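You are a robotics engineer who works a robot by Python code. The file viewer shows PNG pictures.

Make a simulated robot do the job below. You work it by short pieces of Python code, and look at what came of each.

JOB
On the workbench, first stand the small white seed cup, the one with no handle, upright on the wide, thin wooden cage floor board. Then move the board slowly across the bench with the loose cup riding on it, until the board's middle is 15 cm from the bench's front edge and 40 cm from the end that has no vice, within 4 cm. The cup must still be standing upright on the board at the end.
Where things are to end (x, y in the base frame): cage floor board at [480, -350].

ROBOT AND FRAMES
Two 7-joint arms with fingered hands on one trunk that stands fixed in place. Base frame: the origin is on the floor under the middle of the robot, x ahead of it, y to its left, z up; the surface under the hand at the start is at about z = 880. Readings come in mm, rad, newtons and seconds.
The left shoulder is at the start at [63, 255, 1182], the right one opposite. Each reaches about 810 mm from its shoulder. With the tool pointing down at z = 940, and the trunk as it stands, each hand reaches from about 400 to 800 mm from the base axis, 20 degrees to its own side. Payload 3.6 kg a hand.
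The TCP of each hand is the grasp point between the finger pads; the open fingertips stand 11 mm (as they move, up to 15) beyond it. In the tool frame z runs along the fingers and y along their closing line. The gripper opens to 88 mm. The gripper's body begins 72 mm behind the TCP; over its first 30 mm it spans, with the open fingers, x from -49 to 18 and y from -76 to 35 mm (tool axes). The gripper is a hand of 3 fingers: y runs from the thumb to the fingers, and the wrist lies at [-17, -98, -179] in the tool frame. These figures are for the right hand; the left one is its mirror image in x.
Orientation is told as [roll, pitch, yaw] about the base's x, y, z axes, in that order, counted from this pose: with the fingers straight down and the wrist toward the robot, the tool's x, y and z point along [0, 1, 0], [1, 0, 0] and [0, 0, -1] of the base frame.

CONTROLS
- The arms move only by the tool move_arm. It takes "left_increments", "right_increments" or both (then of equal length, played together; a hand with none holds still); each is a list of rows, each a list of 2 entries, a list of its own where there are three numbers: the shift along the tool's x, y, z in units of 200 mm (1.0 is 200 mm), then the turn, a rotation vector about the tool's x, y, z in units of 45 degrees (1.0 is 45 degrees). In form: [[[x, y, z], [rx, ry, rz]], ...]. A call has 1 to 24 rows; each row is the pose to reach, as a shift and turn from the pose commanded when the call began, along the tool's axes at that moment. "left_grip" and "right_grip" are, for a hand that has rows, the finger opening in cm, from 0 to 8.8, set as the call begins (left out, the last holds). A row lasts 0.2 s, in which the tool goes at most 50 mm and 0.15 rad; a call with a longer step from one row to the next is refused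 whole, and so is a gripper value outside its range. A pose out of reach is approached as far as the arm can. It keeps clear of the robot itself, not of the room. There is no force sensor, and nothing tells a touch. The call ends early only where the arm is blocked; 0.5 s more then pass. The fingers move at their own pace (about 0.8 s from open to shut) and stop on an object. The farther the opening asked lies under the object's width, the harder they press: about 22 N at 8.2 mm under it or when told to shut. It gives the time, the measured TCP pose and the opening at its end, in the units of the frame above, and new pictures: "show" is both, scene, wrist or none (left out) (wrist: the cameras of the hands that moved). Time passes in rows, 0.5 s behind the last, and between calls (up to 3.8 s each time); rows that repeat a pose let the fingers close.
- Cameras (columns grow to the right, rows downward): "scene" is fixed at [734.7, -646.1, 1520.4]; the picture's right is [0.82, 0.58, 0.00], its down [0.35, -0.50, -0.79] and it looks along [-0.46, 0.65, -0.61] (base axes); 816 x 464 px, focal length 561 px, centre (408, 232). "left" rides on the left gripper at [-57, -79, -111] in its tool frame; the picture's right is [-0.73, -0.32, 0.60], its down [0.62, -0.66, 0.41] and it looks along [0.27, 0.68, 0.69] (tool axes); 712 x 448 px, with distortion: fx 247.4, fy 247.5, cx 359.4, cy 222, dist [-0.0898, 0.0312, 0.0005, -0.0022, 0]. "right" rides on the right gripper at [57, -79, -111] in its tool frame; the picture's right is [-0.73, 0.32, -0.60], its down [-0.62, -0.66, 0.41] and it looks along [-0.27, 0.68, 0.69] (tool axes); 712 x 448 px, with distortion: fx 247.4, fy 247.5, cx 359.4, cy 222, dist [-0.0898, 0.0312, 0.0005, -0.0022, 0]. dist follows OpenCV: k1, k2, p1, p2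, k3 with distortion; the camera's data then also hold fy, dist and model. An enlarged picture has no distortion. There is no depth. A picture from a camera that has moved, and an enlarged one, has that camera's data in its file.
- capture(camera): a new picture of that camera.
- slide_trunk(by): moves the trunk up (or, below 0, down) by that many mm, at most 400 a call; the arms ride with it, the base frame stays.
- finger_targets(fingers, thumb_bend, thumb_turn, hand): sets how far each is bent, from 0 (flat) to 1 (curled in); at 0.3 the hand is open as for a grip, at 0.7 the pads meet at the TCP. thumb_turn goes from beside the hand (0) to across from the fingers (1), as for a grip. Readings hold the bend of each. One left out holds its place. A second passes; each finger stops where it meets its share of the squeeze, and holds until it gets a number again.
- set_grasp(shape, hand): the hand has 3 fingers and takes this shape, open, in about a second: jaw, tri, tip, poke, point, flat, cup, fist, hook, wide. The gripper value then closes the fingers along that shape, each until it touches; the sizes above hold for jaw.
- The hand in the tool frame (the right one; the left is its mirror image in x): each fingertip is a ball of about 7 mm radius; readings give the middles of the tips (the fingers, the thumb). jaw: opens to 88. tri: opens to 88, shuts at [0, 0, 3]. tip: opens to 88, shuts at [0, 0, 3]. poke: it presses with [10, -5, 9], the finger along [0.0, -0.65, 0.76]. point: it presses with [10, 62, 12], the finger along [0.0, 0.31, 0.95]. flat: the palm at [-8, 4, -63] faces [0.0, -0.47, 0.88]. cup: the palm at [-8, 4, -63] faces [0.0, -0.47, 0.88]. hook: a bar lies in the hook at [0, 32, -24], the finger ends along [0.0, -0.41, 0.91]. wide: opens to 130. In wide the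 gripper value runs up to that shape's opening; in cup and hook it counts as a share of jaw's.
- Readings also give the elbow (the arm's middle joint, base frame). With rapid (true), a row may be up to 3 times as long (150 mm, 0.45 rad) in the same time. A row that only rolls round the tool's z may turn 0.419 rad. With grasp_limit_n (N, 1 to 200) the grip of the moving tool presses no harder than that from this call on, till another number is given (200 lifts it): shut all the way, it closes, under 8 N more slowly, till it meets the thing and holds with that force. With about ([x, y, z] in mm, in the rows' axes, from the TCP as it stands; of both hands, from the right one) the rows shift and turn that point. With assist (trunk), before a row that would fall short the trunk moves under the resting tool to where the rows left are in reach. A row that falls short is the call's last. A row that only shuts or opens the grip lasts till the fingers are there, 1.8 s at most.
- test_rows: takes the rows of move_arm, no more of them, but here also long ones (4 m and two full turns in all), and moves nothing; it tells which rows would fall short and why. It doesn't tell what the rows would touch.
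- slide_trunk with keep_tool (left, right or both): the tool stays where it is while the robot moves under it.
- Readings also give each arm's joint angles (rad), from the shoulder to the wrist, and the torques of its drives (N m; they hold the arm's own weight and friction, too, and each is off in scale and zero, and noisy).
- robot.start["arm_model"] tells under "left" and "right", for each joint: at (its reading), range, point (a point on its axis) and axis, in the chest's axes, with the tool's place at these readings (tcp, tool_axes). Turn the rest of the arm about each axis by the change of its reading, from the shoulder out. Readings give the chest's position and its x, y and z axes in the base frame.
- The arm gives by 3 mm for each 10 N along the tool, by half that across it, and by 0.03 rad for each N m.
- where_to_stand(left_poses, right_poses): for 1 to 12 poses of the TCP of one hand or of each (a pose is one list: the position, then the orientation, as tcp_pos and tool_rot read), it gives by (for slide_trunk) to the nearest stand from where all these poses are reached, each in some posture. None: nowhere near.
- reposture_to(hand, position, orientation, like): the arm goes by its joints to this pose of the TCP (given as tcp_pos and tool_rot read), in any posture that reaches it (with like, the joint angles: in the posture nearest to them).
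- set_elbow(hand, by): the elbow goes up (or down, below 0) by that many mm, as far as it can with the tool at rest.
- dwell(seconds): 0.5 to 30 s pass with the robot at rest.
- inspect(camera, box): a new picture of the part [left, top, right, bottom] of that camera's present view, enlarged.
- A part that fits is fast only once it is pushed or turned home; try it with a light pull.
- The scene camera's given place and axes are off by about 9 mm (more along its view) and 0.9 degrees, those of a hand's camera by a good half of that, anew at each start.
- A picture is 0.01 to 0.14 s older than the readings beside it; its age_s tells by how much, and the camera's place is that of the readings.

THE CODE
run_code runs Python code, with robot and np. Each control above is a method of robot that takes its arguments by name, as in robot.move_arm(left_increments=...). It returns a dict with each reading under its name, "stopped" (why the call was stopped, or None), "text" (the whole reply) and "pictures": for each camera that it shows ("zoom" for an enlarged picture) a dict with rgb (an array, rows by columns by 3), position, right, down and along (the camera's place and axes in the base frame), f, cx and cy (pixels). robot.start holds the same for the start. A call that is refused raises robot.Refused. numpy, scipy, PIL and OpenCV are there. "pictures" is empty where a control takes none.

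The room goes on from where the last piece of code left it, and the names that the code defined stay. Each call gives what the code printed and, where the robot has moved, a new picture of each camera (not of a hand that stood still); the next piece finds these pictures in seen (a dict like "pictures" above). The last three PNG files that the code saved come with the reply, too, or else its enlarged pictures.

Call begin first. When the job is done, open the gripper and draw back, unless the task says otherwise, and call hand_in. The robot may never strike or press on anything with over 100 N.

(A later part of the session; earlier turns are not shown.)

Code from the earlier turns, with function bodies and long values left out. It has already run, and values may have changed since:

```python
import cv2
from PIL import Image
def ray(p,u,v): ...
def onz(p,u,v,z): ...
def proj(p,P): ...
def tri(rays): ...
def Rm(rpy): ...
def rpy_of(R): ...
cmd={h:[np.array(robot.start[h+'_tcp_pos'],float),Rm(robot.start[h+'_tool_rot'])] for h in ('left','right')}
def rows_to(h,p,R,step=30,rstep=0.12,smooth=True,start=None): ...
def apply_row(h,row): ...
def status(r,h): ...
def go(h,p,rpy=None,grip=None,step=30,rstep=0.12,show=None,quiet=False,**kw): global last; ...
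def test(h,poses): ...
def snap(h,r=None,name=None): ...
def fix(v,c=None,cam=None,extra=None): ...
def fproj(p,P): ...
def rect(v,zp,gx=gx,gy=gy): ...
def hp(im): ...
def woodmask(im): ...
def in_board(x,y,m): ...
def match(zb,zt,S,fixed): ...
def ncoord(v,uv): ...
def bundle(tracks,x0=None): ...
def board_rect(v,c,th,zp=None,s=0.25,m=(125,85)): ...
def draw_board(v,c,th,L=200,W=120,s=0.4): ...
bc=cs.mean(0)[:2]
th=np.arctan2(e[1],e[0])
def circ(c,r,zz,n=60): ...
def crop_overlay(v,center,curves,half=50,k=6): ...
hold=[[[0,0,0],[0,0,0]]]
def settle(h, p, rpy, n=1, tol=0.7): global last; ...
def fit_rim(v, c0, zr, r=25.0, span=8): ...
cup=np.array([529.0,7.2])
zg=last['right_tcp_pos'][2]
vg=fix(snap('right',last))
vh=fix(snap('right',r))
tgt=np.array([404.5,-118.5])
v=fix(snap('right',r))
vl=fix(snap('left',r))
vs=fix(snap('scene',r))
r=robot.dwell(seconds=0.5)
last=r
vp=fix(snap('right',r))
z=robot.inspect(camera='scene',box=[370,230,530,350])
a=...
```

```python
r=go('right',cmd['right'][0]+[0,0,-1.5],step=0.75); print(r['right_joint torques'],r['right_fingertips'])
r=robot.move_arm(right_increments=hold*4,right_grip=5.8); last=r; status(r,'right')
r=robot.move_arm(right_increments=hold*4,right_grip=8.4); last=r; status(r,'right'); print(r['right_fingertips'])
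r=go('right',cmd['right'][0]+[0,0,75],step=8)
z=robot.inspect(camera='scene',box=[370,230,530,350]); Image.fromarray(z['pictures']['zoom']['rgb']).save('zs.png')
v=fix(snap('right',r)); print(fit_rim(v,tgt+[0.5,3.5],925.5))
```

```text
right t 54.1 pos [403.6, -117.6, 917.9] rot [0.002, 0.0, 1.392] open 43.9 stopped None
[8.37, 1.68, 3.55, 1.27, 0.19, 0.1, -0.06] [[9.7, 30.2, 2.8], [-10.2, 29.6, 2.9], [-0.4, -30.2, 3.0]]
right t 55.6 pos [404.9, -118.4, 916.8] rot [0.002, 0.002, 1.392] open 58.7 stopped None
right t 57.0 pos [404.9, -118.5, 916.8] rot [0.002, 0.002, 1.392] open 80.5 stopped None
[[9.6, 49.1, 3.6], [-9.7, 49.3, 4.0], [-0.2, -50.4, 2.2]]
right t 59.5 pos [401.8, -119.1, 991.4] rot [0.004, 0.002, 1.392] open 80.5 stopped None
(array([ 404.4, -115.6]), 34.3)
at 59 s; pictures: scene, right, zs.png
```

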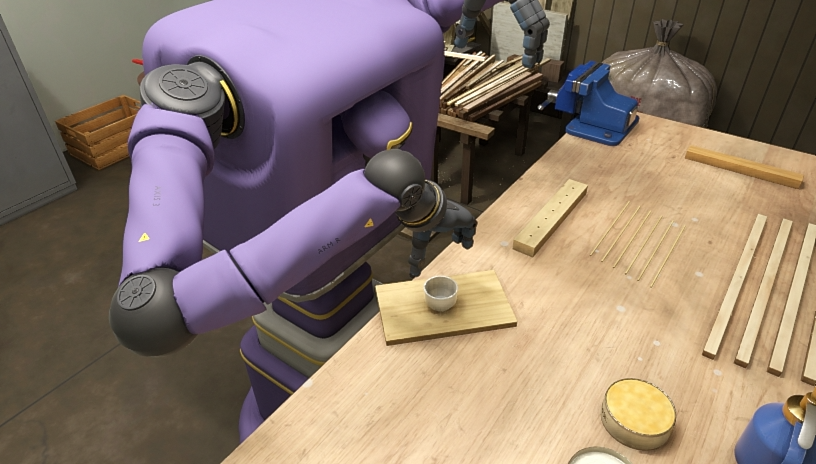

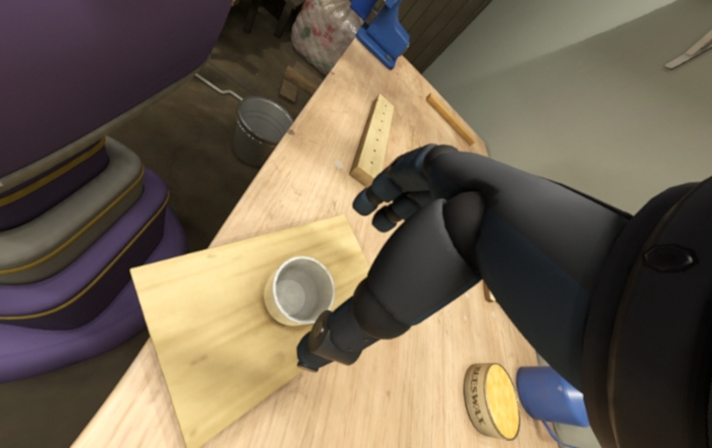

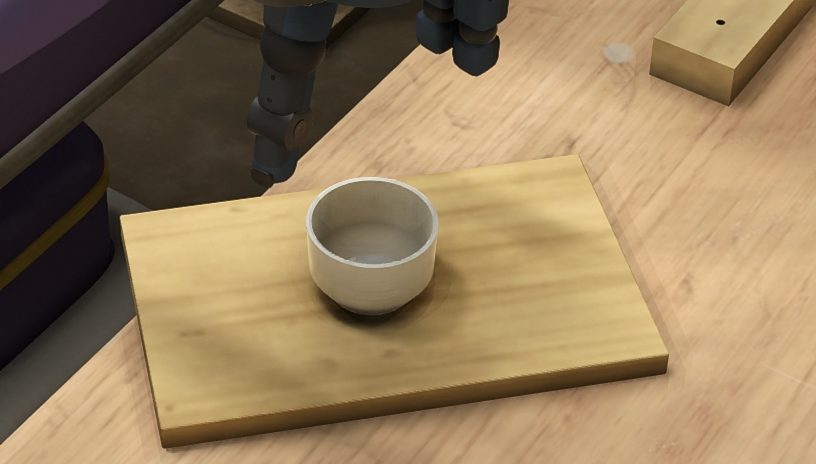

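```python
ul=np.array([np.cos(th),np.sin(th)]); un=np.array([-np.sin(th),np.cos(th)])
G=bc+58*ul; YB=th+np.pi/2; goal=np.array([480.,-350.]); Dm=goal-bc
print(G,np.degrees(YB),Dm)
t=test('right',[((*G,1000),(0,0,YB)),((*G,881),(0,0,YB))]+[((*(G+Dm*k/4),881),(0,0,YB)) for k in (1,2,3,4)]+[((*(G+Dm),1000),(0,0,YB))])
if 'every row is in reach' in t['text']:
    r=go('right',(*G,1000),(0,0,YB),step=20,rstep=0.09)
    r=robot.set_grasp(shape='wide',hand='right')
    r=robot.move_arm(right_increments=hold*3,right_grip=13.0); last=r; status(r,'right'); print(r['right_fingertips'],r['right_joint angles'],r['right_elbow'])
    v=fix(snap('right',r)); vl=fix(snap('left',r)); vs=fix(snap('scene',r))
    Image.fromarray(np.concatenate([draw_board(w,bc,th) for w in (v,vl,vs)],1)).save('b.png')
```

```text
[448.6 -70. ] 136.1255896076969 [  71.6 -238.2]
every row is in reach
right fingertips at the last pose, as now bent (base frame): [[477.0, -280.0, 997.0], [491.0, -266.0, 997.0], [555.0, -342.0, 1000.0]]
right t 62.1 pos [447.0, -69.6, 1000.1] rot [-0.005, -0.003, 2.38] open 80.5 stopped None
right t 63.7 pos [446.9, -68.6, 1001.0] rot [-0.004, -0.003, 2.377] open 129.9 stopped None
[[9.9, 71.9, -11.2], [-10.5, 72.5, -10.5], [0.2, -72.4, -13.1]] [1.381, 0.374, -1.117, 1.491, 1.885, -1.695, -1.237] [351.9, -343.7, 1103.9]
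at 64 s; pictures: scene, right, b.png
```

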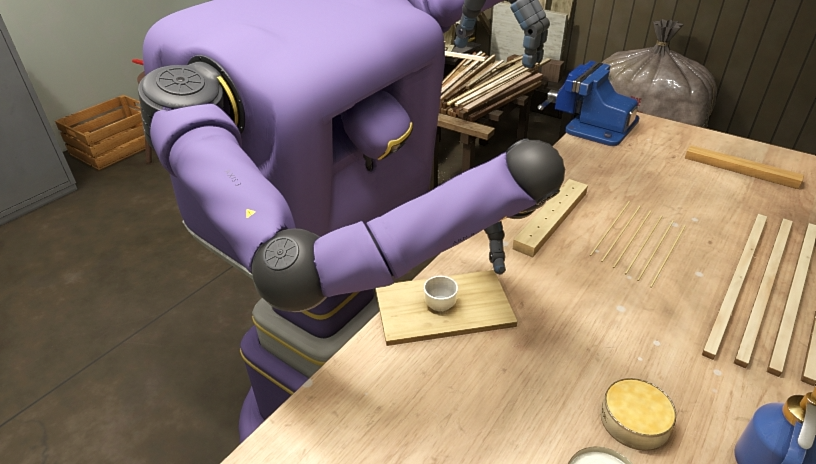

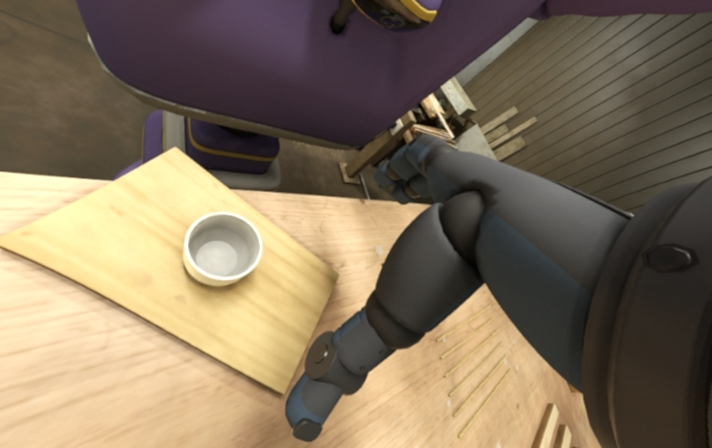

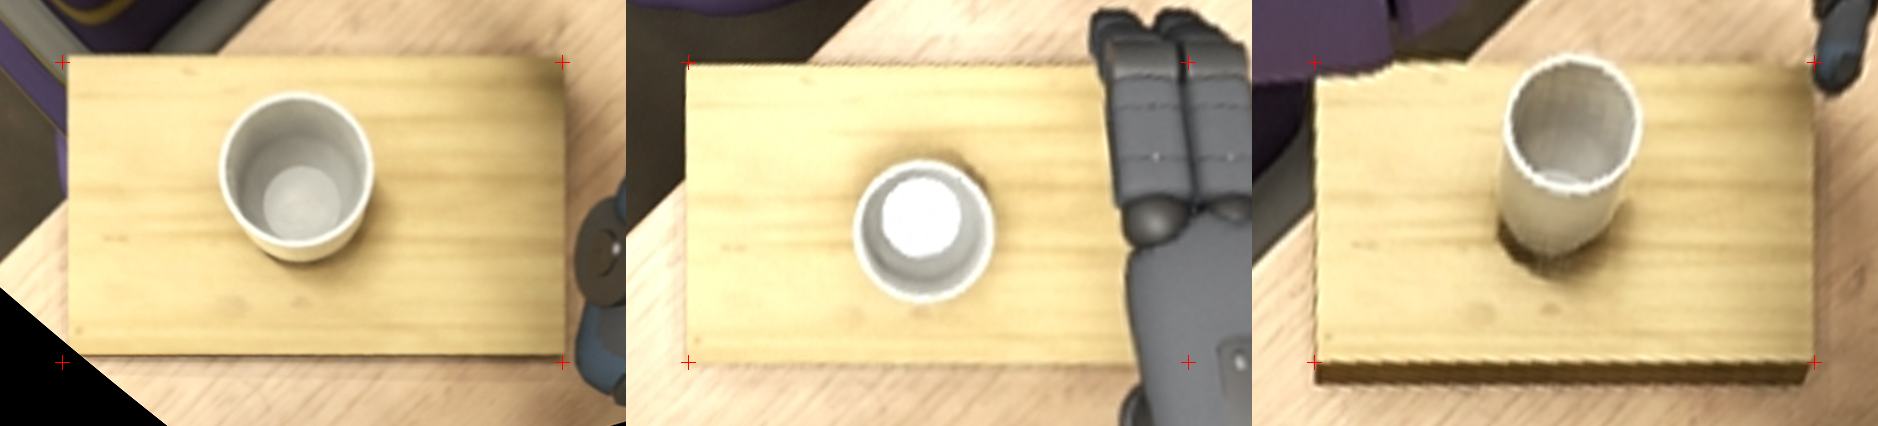

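```python
def tips_base(r,h='right'):
    return np.array(r[h+'_tcp_pos'])+np.array(r[h+'_fingertips'])@Rm(r[h+'_tool_rot']).T
def tip_overlay(v,r,k=2):
    im=cv2.resize(v['rgb'],None,fx=k,fy=k,interpolation=cv2.INTER_CUBIC)
    for T in tips_base(r):
        dd=T-v['position']; dd/=np.linalg.norm(dd); e1=np.cross(dd,[0,0,1.]); e1/=np.linalg.norm(e1); e2=np.cross(dd,e1)
        t=np.linspace(0,6.28,30)
        for q in fproj(v,T+7*(np.outer(np.cos(t),e1)+np.outer(np.sin(t),e2)))*k: cv2.circle(im,(int(q[0]),int(q[1])),1,(255,0,0),-1)
    return im
r=go('right',cmd['right'][0]+np.array([*(G+1.5*un),915])-np.array(last['right_tcp_pos']),step=10)
r=robot.dwell(seconds=0.5); last=r; status(r,'right'); print(r['right_elbow'])
v=fix(snap('right',r)); vs=fix(snap('scene',r))
Image.fromarray(tip_overlay(v,r)).save('c.png')
Image.fromarray(np.concatenate([draw_board(w,bc,th,s=0.25) for w in (v,)],1)).save('b.png')
print('tips in board frame',np.c_[(tips_base(r)[:,:2]-bc)@np.stack([ul,un],1),tips_base(r)[:,2]])
z=robot.inspect(camera='scene',box=[420,230,580,350]); zz=fix(z['pictures']['zoom'],cam='scene'); Image.fromarray(tip_overlay(zz,r,1)).save('zs.png')
```

```text
right t 66.0 pos [448.0, -69.8, 913.9] rot [-0.004, -0.003, 2.377] open 129.9 stopped None
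right t 66.5 pos [447.9, -69.7, 914.0] rot [-0.004, -0.003, 2.377] open 129.9 stopped None
[337.9, -345.2, 1065.5]
tips in board frame [[ 47.7  72.6 925.4]
 [ 68.1  73.2 924.8]
 [ 57.6 -71.7 926.9]]
at 66 s; pictures: scene, right, c.png, b.png, zs.png
```

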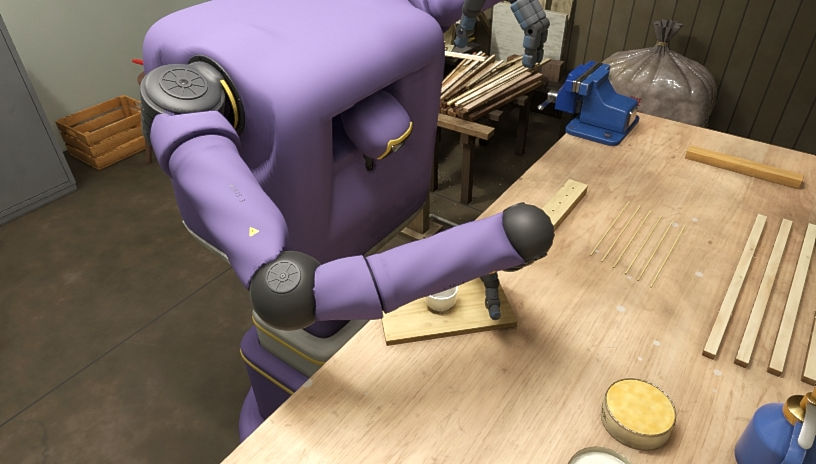

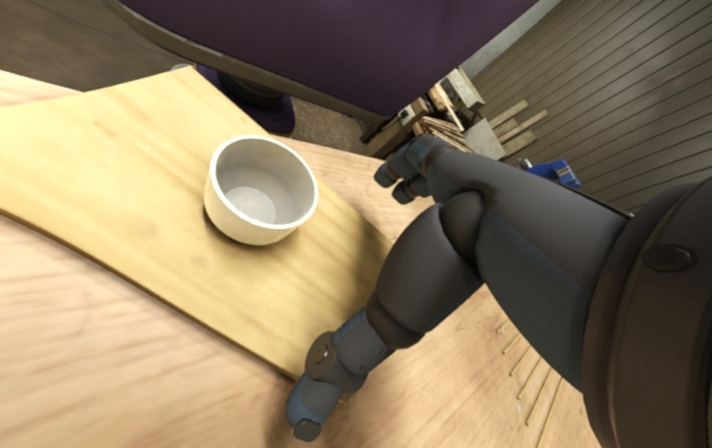

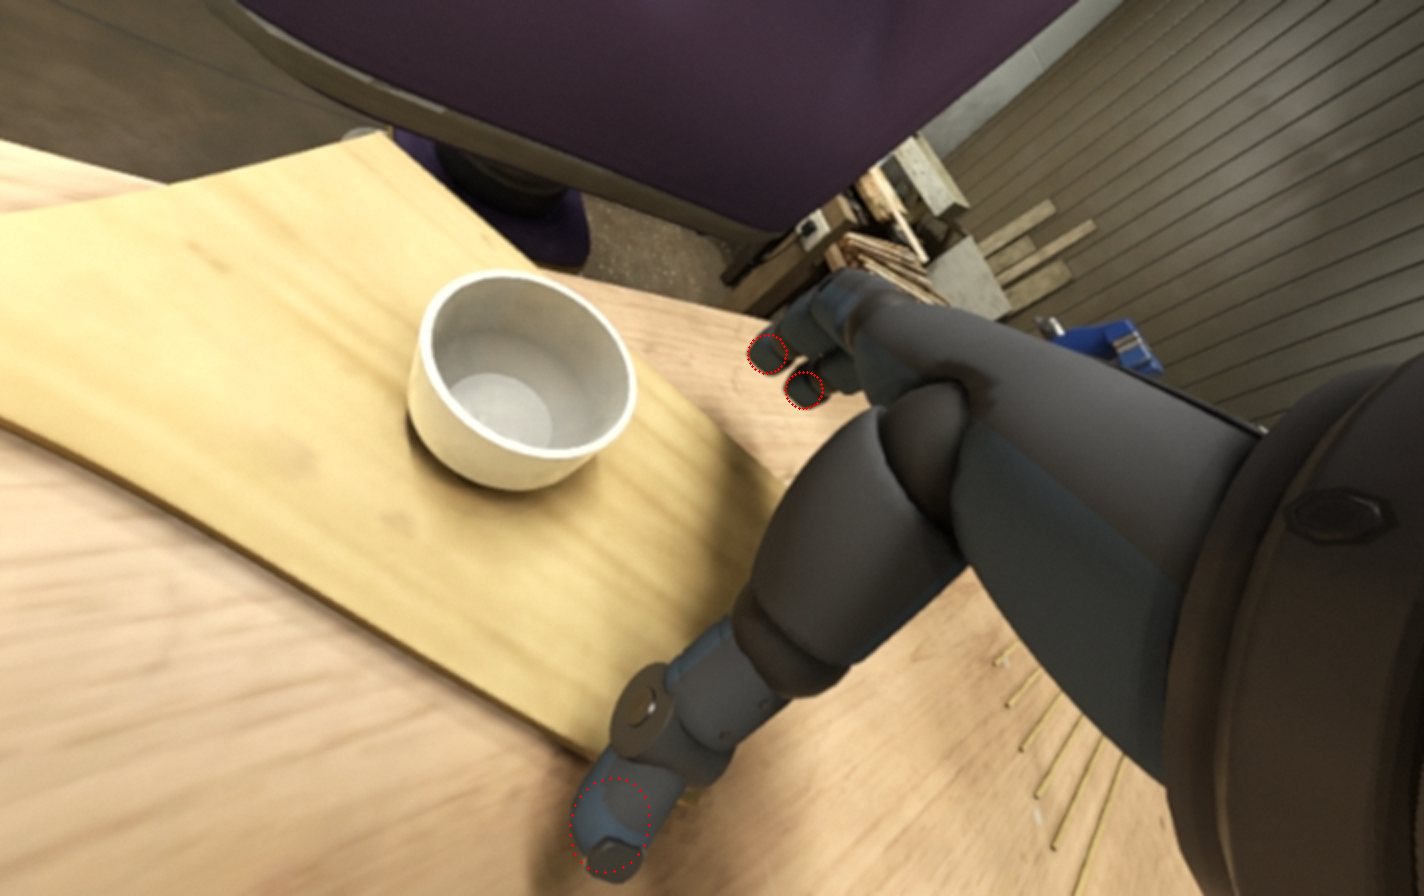

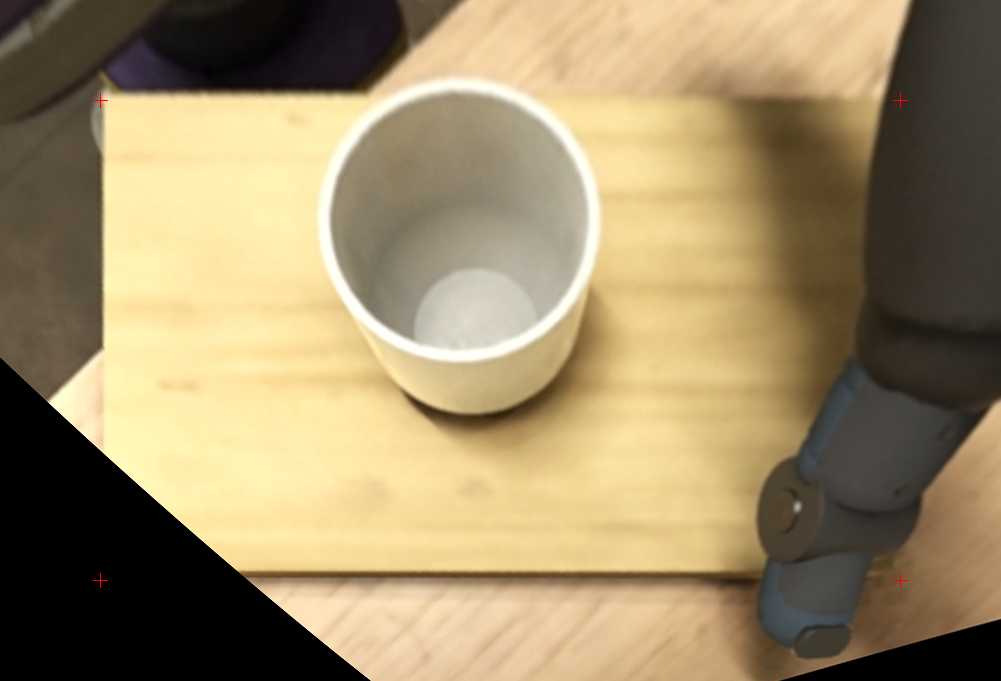

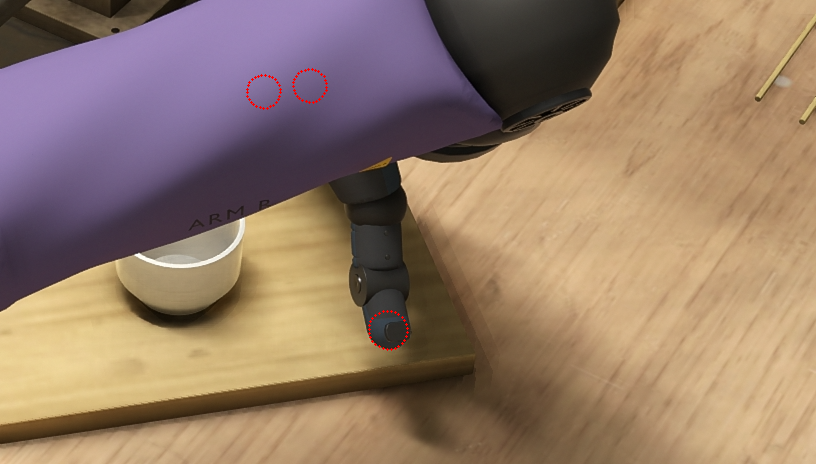

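```python
r=go('right',cmd['right'][0]+np.array([*(G+1.2*un),890])-np.array(last['right_tcp_pos']),step=4)
r=go('right',cmd['right'][0]+np.array([*(G+1.2*un),881.5])-np.array(last['right_tcp_pos']),step=2)
r=robot.dwell(seconds=0.5); last=r; status(r,'right')
def tb(r): print('tips in board frame',np.c_[(tips_base(r)[:,:2]-bc)@np.stack([ul,un],1),tips_base(r)[:,2]].round(1).tolist(),r['right_joint torques'])
tb(r)
v=fix(snap('right',r)); Image.fromarray(tip_overlay(v,r)).save('c.png')
z=robot.inspect(camera='scene',box=[420,250,580,370]); Image.fromarray(z['pictures']['zoom']['rgb']).save('zs.png')
```

```text
right t 68.2 pos [447.9, -68.9, 888.3] rot [-0.004, -0.003, 2.377] open 129.9 stopped None
right t 69.3 pos [447.4, -68.4, 883.3] rot [-0.004, -0.004, 2.379] open 129.9 stopped None
right t 69.8 pos [447.3, -68.6, 883.3] rot [-0.004, -0.002, 2.378] open 129.9 stopped None
tips in board frame [[48.0, 73.8, 894.6], [68.4, 74.4, 894.0], [58.0, -70.5, 896.3]] [11.56, 0.14, 4.09, 2.09, 0.56, -0.03, -0.01]
at 70 s; pictures: scene, right, c.png, zs.png
```

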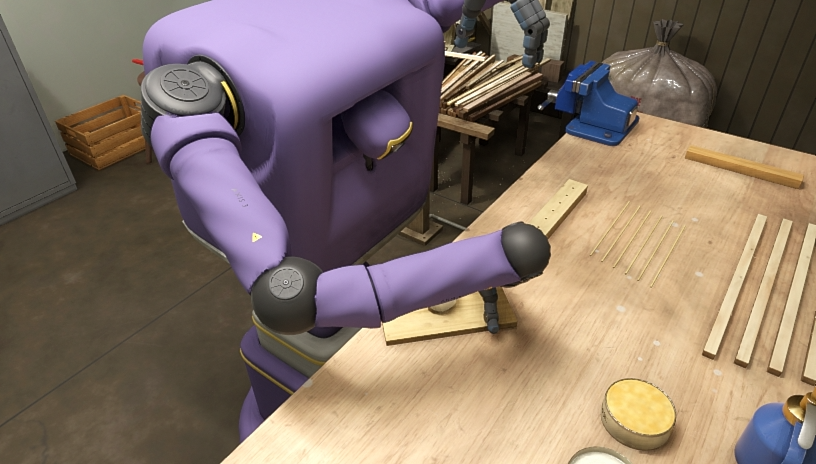

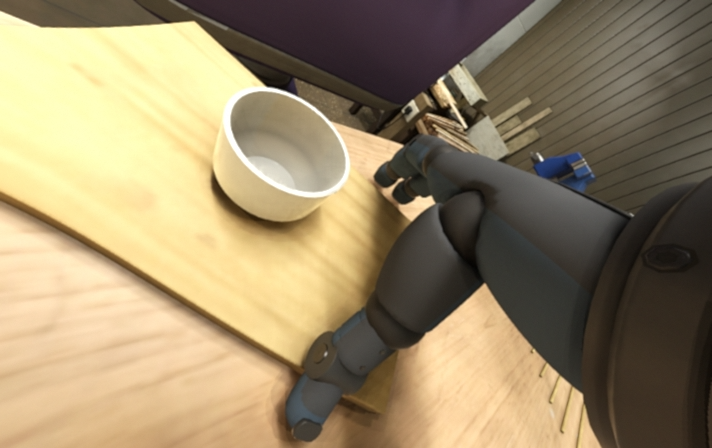

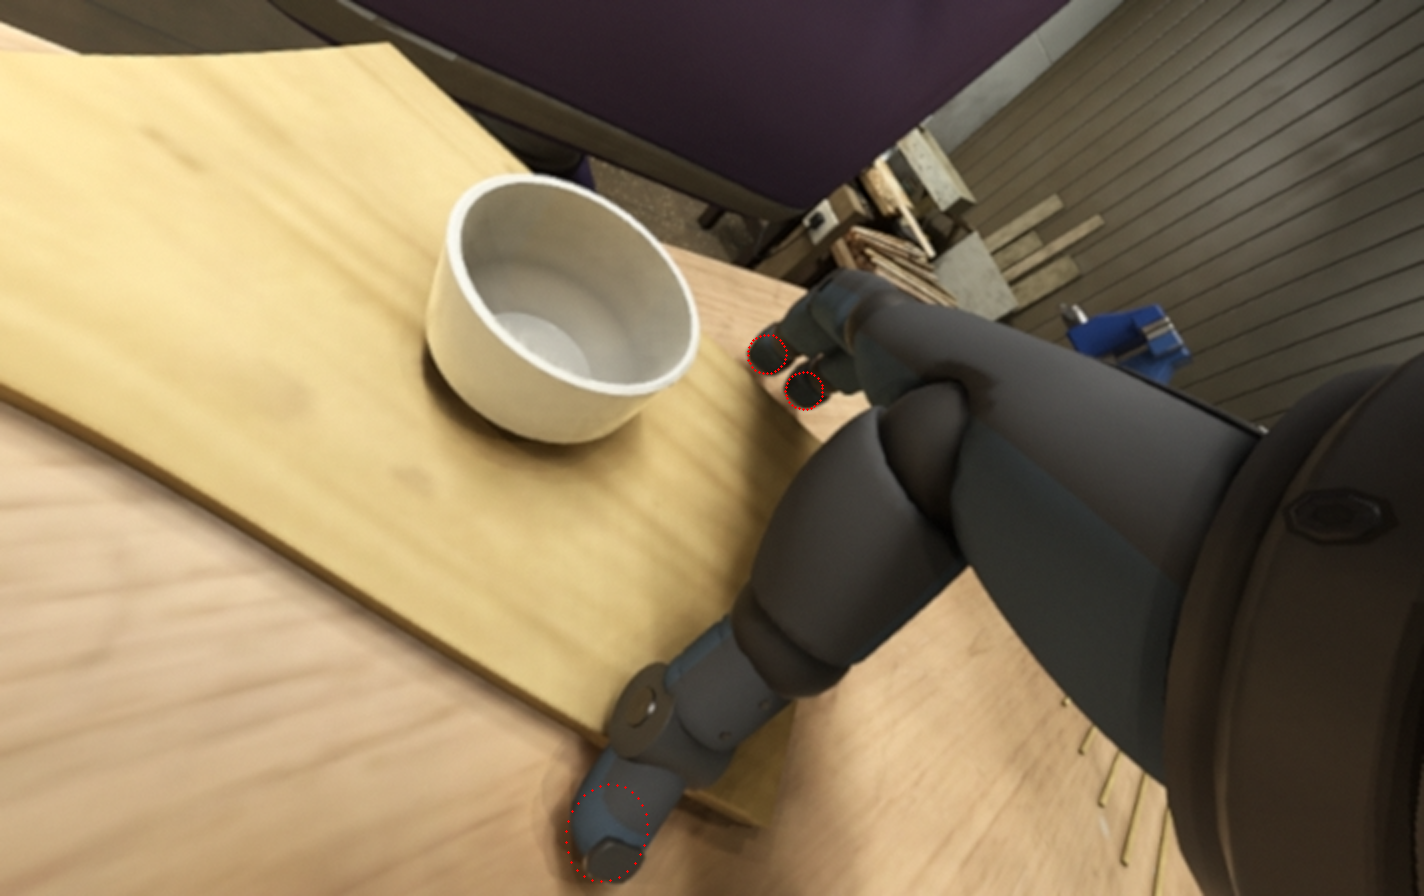

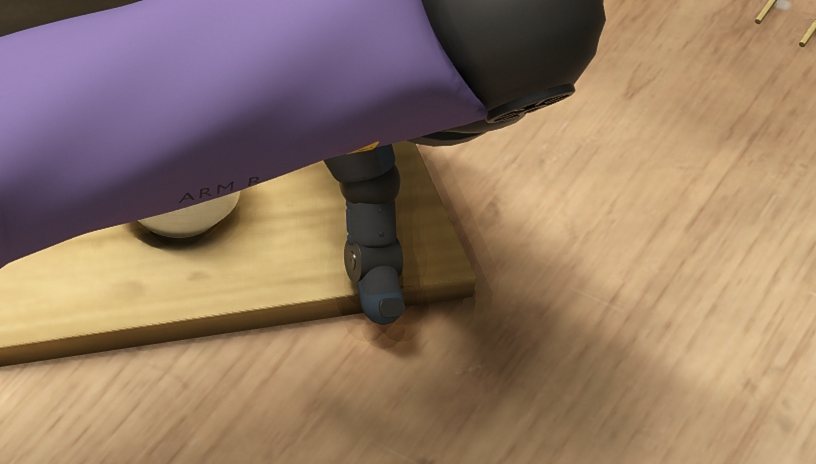

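```python
r=go('right',cmd['right'][0]+[0,0,-2.0],step=1); tb(r)
r=robot.move_arm(right_increments=hold*8,right_grip=10.6,grasp_limit_n=8); last=r
status(r,'right'); tb(r); print(r['right_fingertips'],r['right_bend'])
v=fix(snap('right',r)); vgrip=v; Image.fromarray(tip_overlay(v,r)).save('c.png')
z=robot.inspect(camera='scene',box=[370,250,540,370]); Image.fromarray(z['pictures']['zoom']['rgb']).save('zs.png')
```

```text
right t 70.5 pos [448.3, -69.5, 883.1] rot [-0.004, -0.002, 2.378] open 129.9 stopped None
tips in board frame [[48.1, 72.4, 894.4], [68.5, 73.1, 893.8], [58.1, -71.8, 896.1]] [11.27, 0.4, 3.81, 2.4, 0.48, 0.03, 0.02]
right t 72.6 pos [448.1, -69.7, 883.6] rot [-0.004, -0.002, 2.378] open 120.9 stopped None
tips in board frame [[48.3, 67.0, 890.8], [67.9, 67.3, 890.6], [57.8, -67.9, 892.5]] [10.42, -0.53, 3.35, 1.87, 0.52, 0.04, -0.01]
[[9.4, 66.4, -7.1], [-10.2, 66.7, -6.8], [0.2, -68.5, -9.0]] [0.19, 0.0, 1.0]
at 73 s; pictures: scene, right, c.png, zs.png
```

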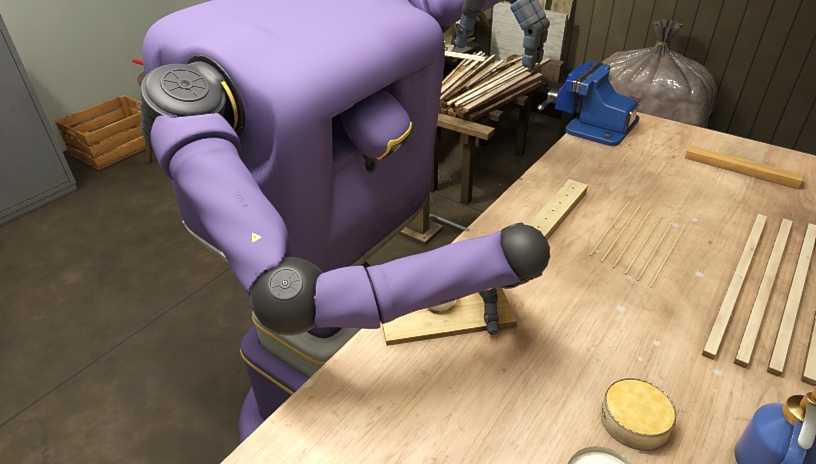

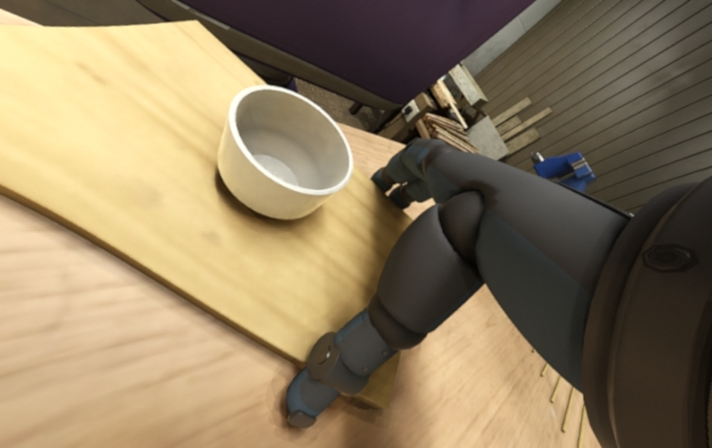

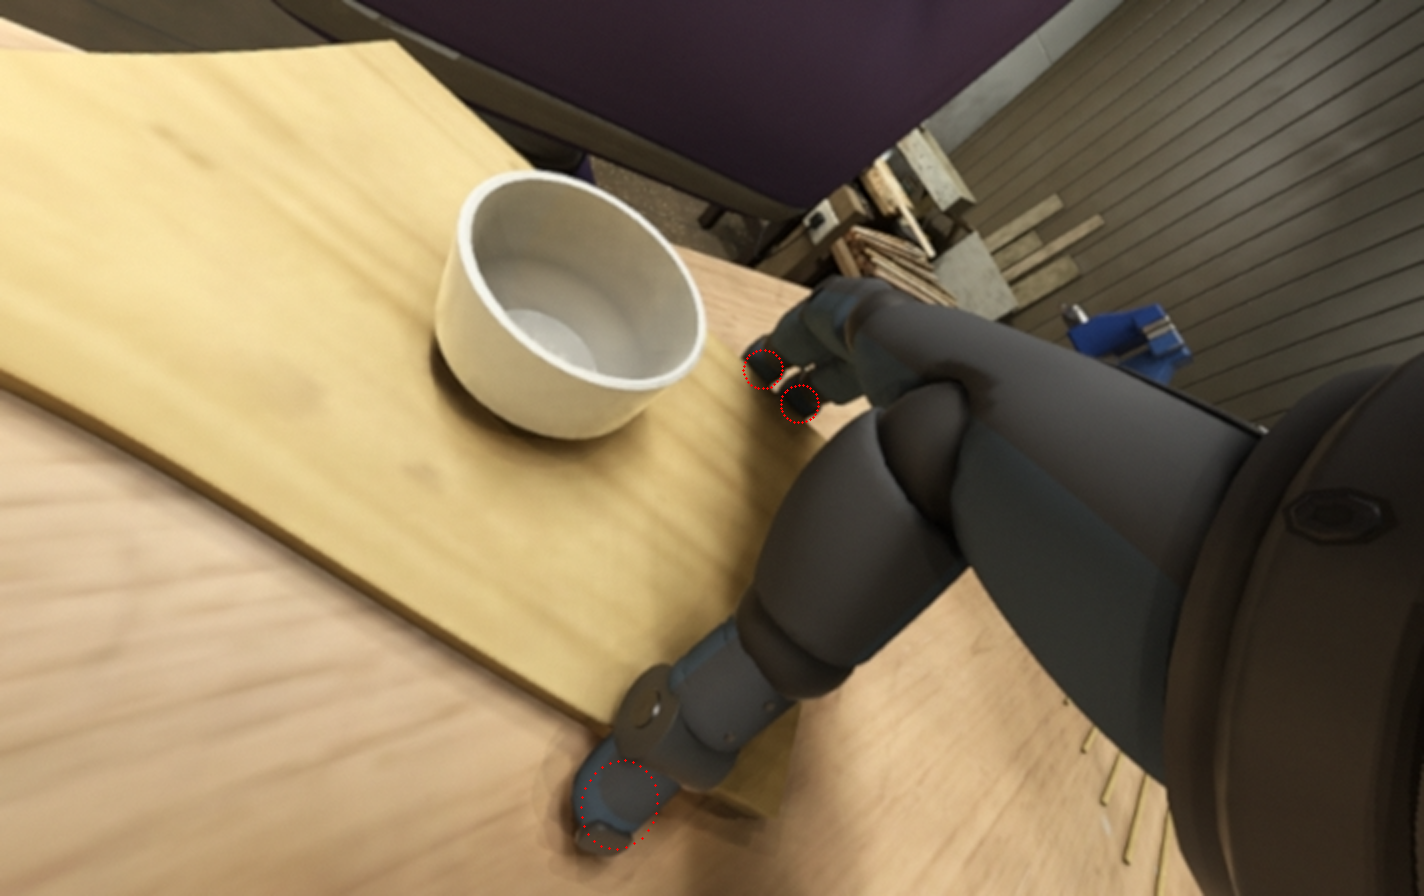

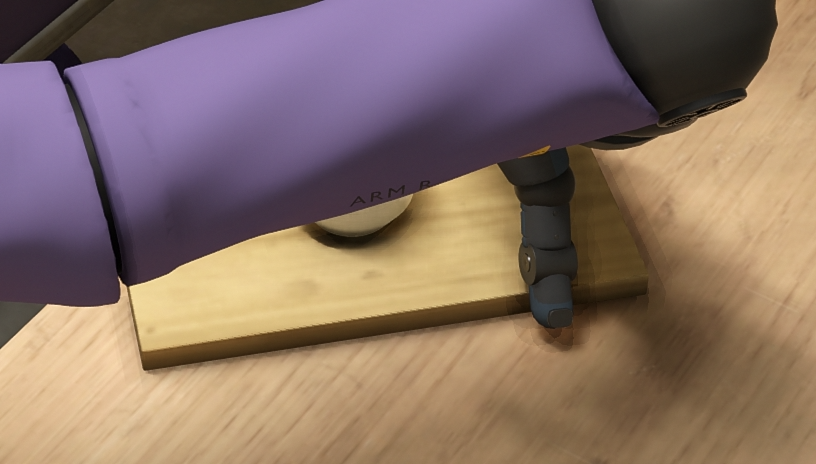

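```python
print(cmd['right'][0])
r=robot.move_arm(right_increments=hold*4,right_grip=13.0); last=r; status(r,'right'); tb(r)
for i in range(3):
    if last['right_tcp_pos'][2]<882.0: break
    r=go('right',cmd['right'][0]+[0,0,-1.0],step=0.5); tb(r)
print(cmd['right'][0])
r=robot.move_arm(right_increments=hold*8,right_grip=10.6,grasp_limit_n=8); last=r
status(r,'right'); tb(r); print(r['right_fingertips'],r['right_bend'])
v=fix(snap('right',r)); vgrip=v
Image.fromarray(np.concatenate([draw_board(w,bc,th) for w in (v,fix(snap('left',r)),fix(snap('scene',r)))],1)).save('b.png')
```

```text
[448.9 -70.2 881.2]
right t 74.2 pos [447.9, -69.5, 882.7] rot [-0.004, -0.002, 2.378] open 129.9 stopped None
tips in board frame [[48.1, 73.7, 893.9], [67.4, 73.0, 893.9], [56.9, -71.4, 895.2]] [11.7, 0.12, 3.96, 2.03, 0.54, 0.0, 0.0]
right t 75.3 pos [448.5, -69.2, 880.7] rot [-0.004, -0.001, 2.378] open 129.9 stopped None
tips in board frame [[48.7, 73.5, 891.8], [68.0, 72.8, 891.8], [57.5, -71.6, 893.2]] [10.8, -0.86, 3.82, 2.44, 0.55, 0.07, 0.04]
[448.9 -70.2 880.2]
right t 77.2 pos [447.6, -68.9, 881.7] rot [-0.004, -0.002, 2.378] open 122.5 stopped None
tips in board frame [[48.0, 68.4, 888.5], [68.5, 68.8, 889.0], [57.6, -67.1, 891.8]] [10.8, -0.05, 3.42, 1.89, 0.32, 0.03, -0.03]
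[[9.9, 66.9, -6.7], [-10.6, 67.3, -7.1], [0.6, -68.6, -10.2]] [0.19, 0.0, 1.0]
at 77 s; pictures: scene, b.png
```

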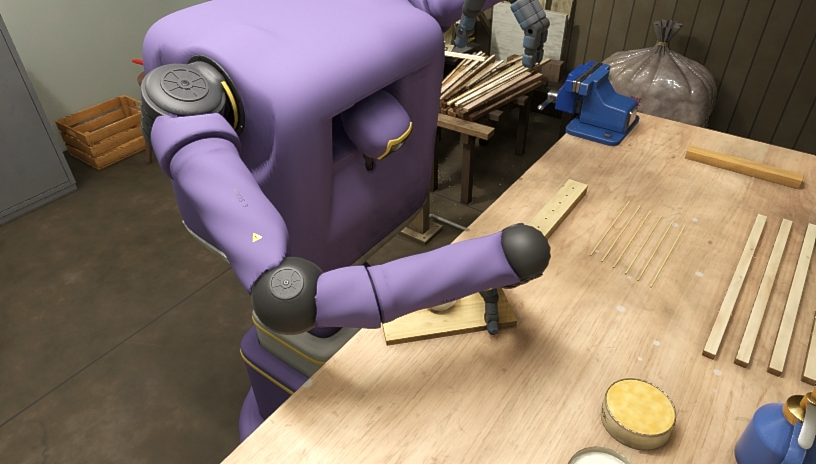

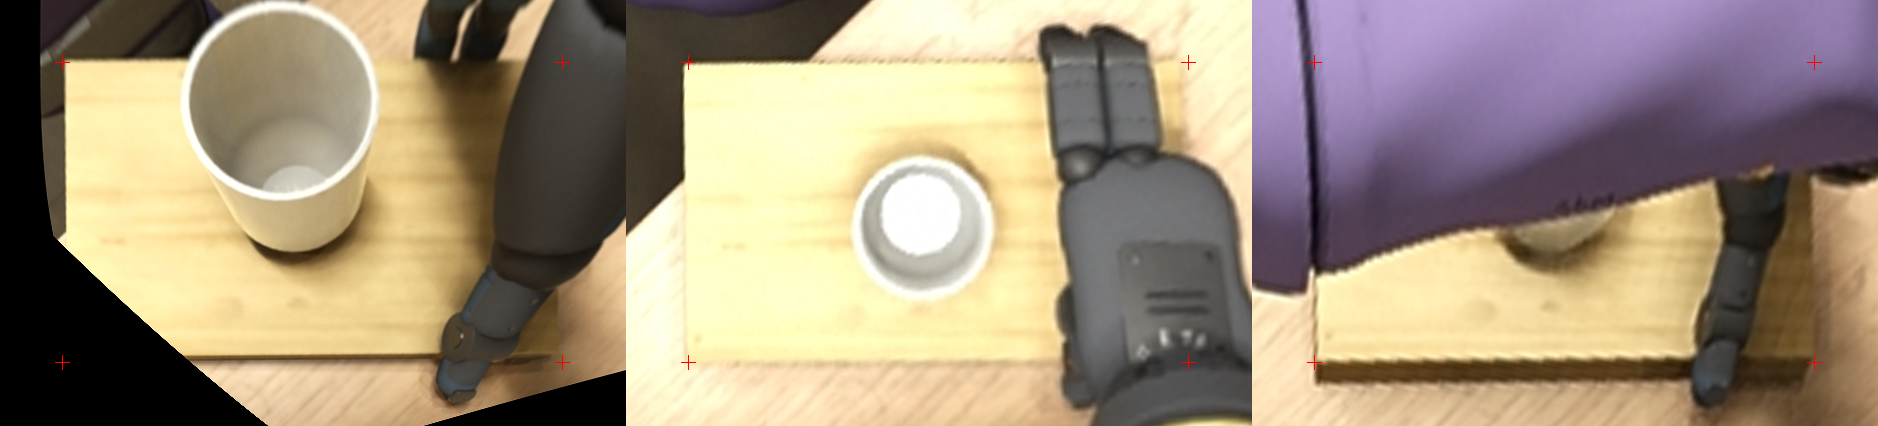

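```python
def slide(dv,n=24,ramp=4):
    global last
    w=np.ones(n); w[:ramp]=np.arange(1,ramp+1)/(ramp+1); w[-ramp:]=w[:ramp][::-1]
    s=np.cumsum(w)/w.sum(); dl=cmd['right'][1].T@np.array(dv,float)
    rows=[[(dl*k/200).tolist(),[0,0,0]] for k in s]
    r=robot.move_arm(right_increments=rows); apply_row('right',rows[-1]); last=r
    status(r,'right'); print('  cmd',cmd['right'][0],'tips',r['right_fingertips'],'tq',r['right_joint torques'],'elbow',r['right_elbow'])
    if r['stopped']: raise RuntimeError(r['text'])
    return r
tcp_g=np.array(last['right_tcp_pos']); um=Dm/np.linalg.norm(Dm)
r=slide([*(um*45),0.8],n=18)
def check():
    c=bc+np.array(last['right_tcp_pos'])[:2]-tcp_g[:2]
    ws=[fix(snap(h,last)) for h in ('right','left','scene')]
    Image.fromarray(np.concatenate([draw_board(w,c,th) for w in ws],1)).save('b.png')
    print('expected board middle',c,'cup',fit_rim(ws[0],c-5.5*ul,925.5))
    return c
check()
```

```text
right t 81.0 pos [459.7, -111.9, 882.4] rot [-0.004, 0.001, 2.378] open 123.4 stopped None
  cmd [ 461.9 -113.3  881. ] tips [[10.1, 66.7, -7.1], [-9.8, 66.3, -6.9], [0.3, -69.0, -10.6]] tq [11.48, 1.06, 3.97, 1.18, 0.36, -0.19, -0.05] elbow [329.3, -367.6, 1061.0]
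expected board middle [ 420.5 -154.8] cup (array([ 413.7, -156.8]), 40.0)
at 81 s; pictures: scene, right, b.png
```

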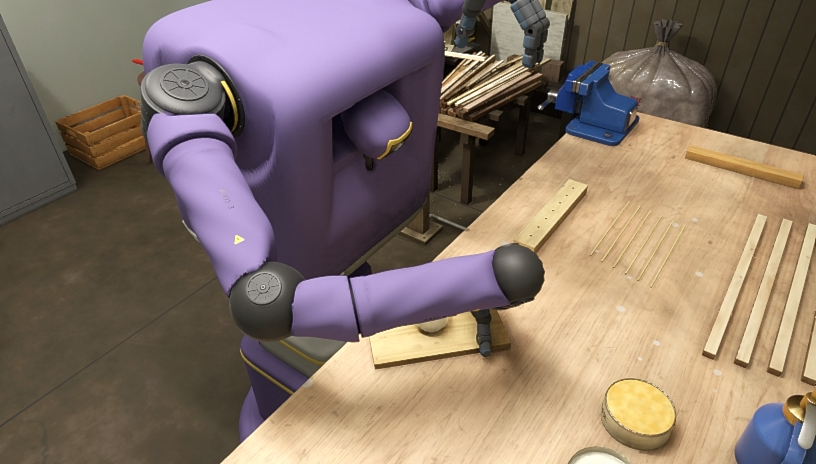

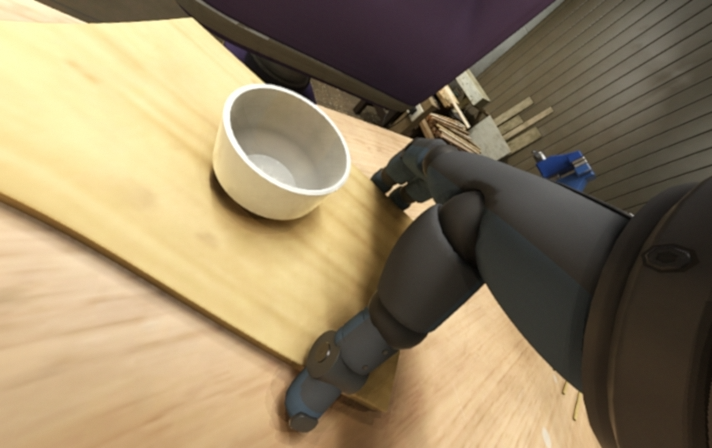

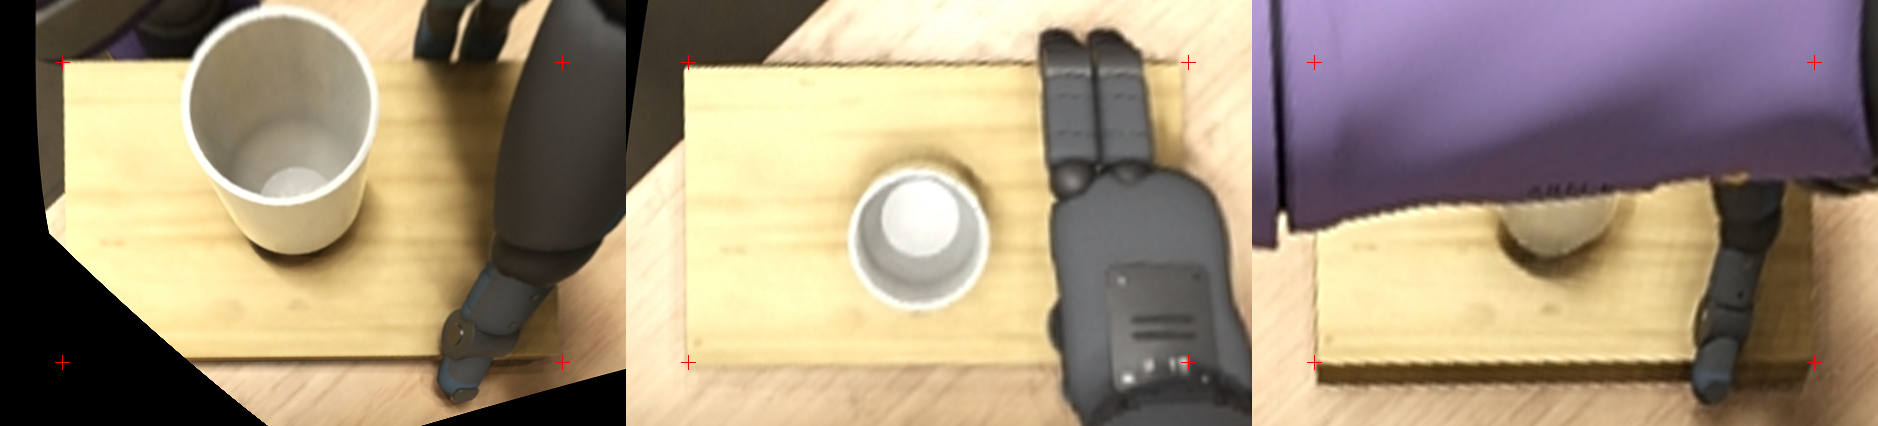

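```python
for i in range(2):
    r=slide([*(um*70),0],n=24)
c=check()
```

```text
right t 86.0 pos [480.8, -179.4, 882.7] rot [-0.004, 0.001, 2.378] open 123.4 stopped None
  cmd [ 482.  -180.3  881. ] tips [[10.1, 66.7, -7.1], [-9.8, 66.3, -6.9], [0.3, -69.0, -10.6]] tq [10.7, 1.39, 3.53, 1.07, 0.07, -0.14, -0.02] elbow [316.8, -391.0, 1065.9]
right t 90.9 pos [501.8, -248.3, 883.0] rot [-0.004, 0.001, 2.376] open 123.5 stopped None
  cmd [ 502.2 -247.4  881. ] tips [[10.1, 66.7, -7.1], [-9.8, 66.3, -6.9], [0.3, -69.0, -10.6]] tq [11.57, 1.71, 3.58, 0.97, 0.19, -0.19, -0.03] elbow [313.9, -411.4, 1079.6]
expected board middle [ 462.6 -291.2] cup (array([ 455.8, -292.4]), 39.4)
at 91 s; pictures: scene, right, b.png
```

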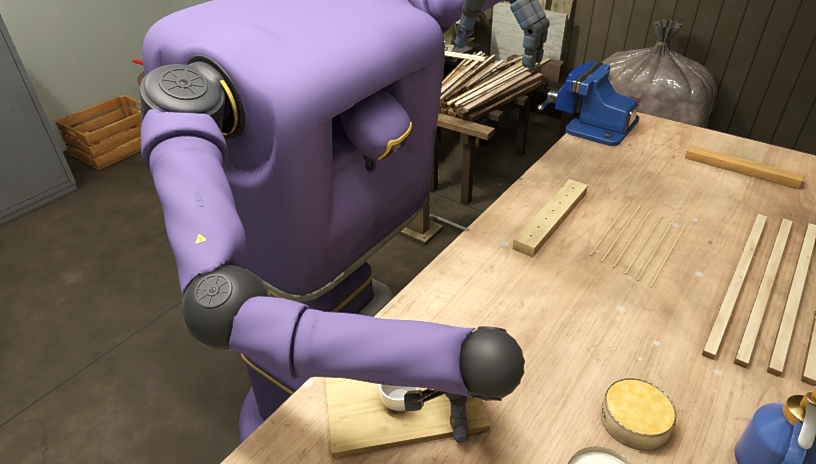

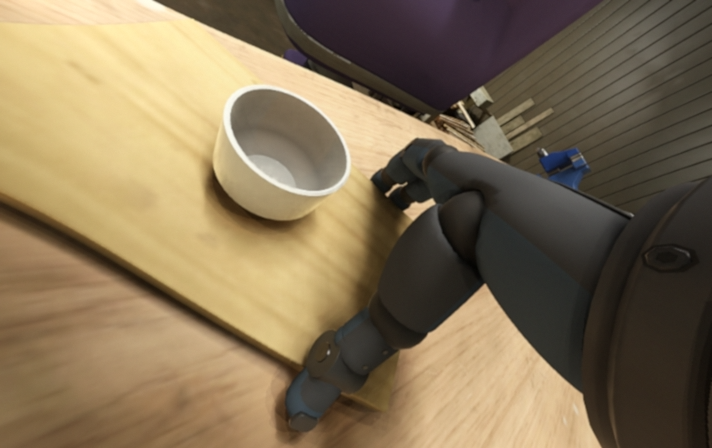

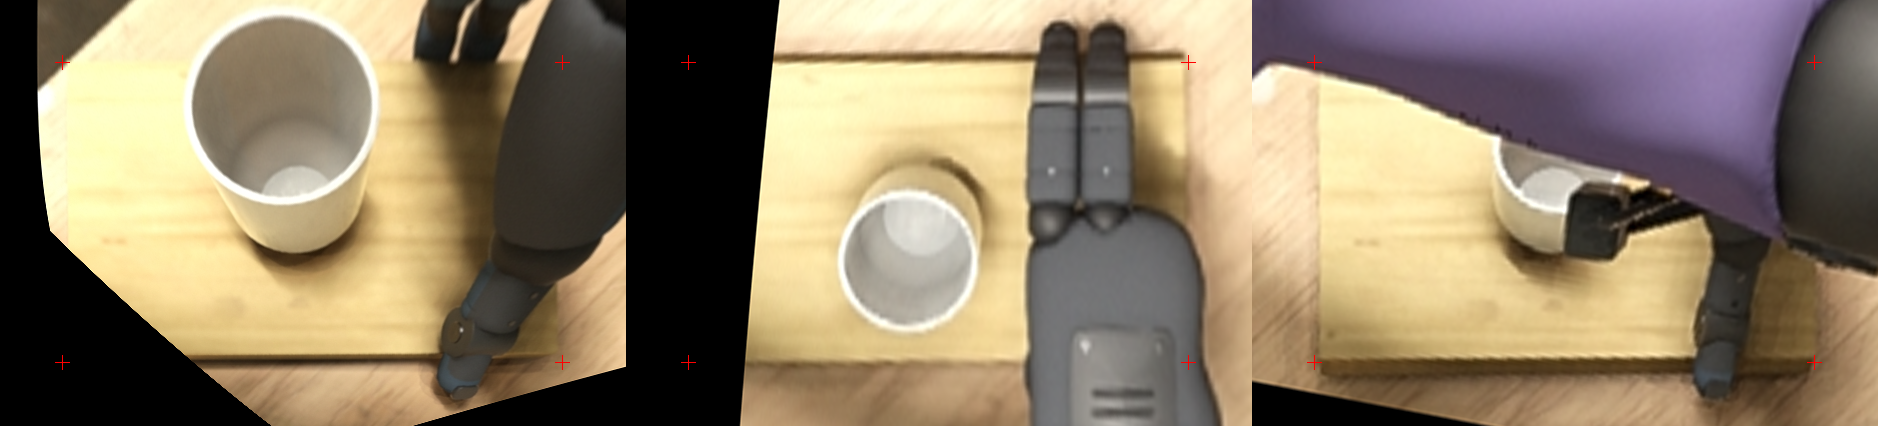

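```python
rem=goal-(c+np.array([0,1.5]))
r=slide([*rem,0],n=24)
r=robot.dwell(seconds=0.5); last=r
c=check()
```

```text
right t 96.0 pos [519.4, -307.5, 882.9] rot [-0.004, 0.001, 2.378] open 123.5 stopped None
  cmd [ 519.6 -307.6  881. ] tips [[10.3, 65.1, -7.2], [-9.5, 64.8, -7.4], [0.3, -69.0, -10.6]] tq [11.18, 2.96, 3.21, 1.23, 0.19, -0.16, -0.01] elbow [313.8, -417.6, 1090.8]
expected board middle [ 480.1 -350.5] cup (array([ 471.9, -351.7]), 35.8)
at 97 s; pictures: scene, right, b.png
```

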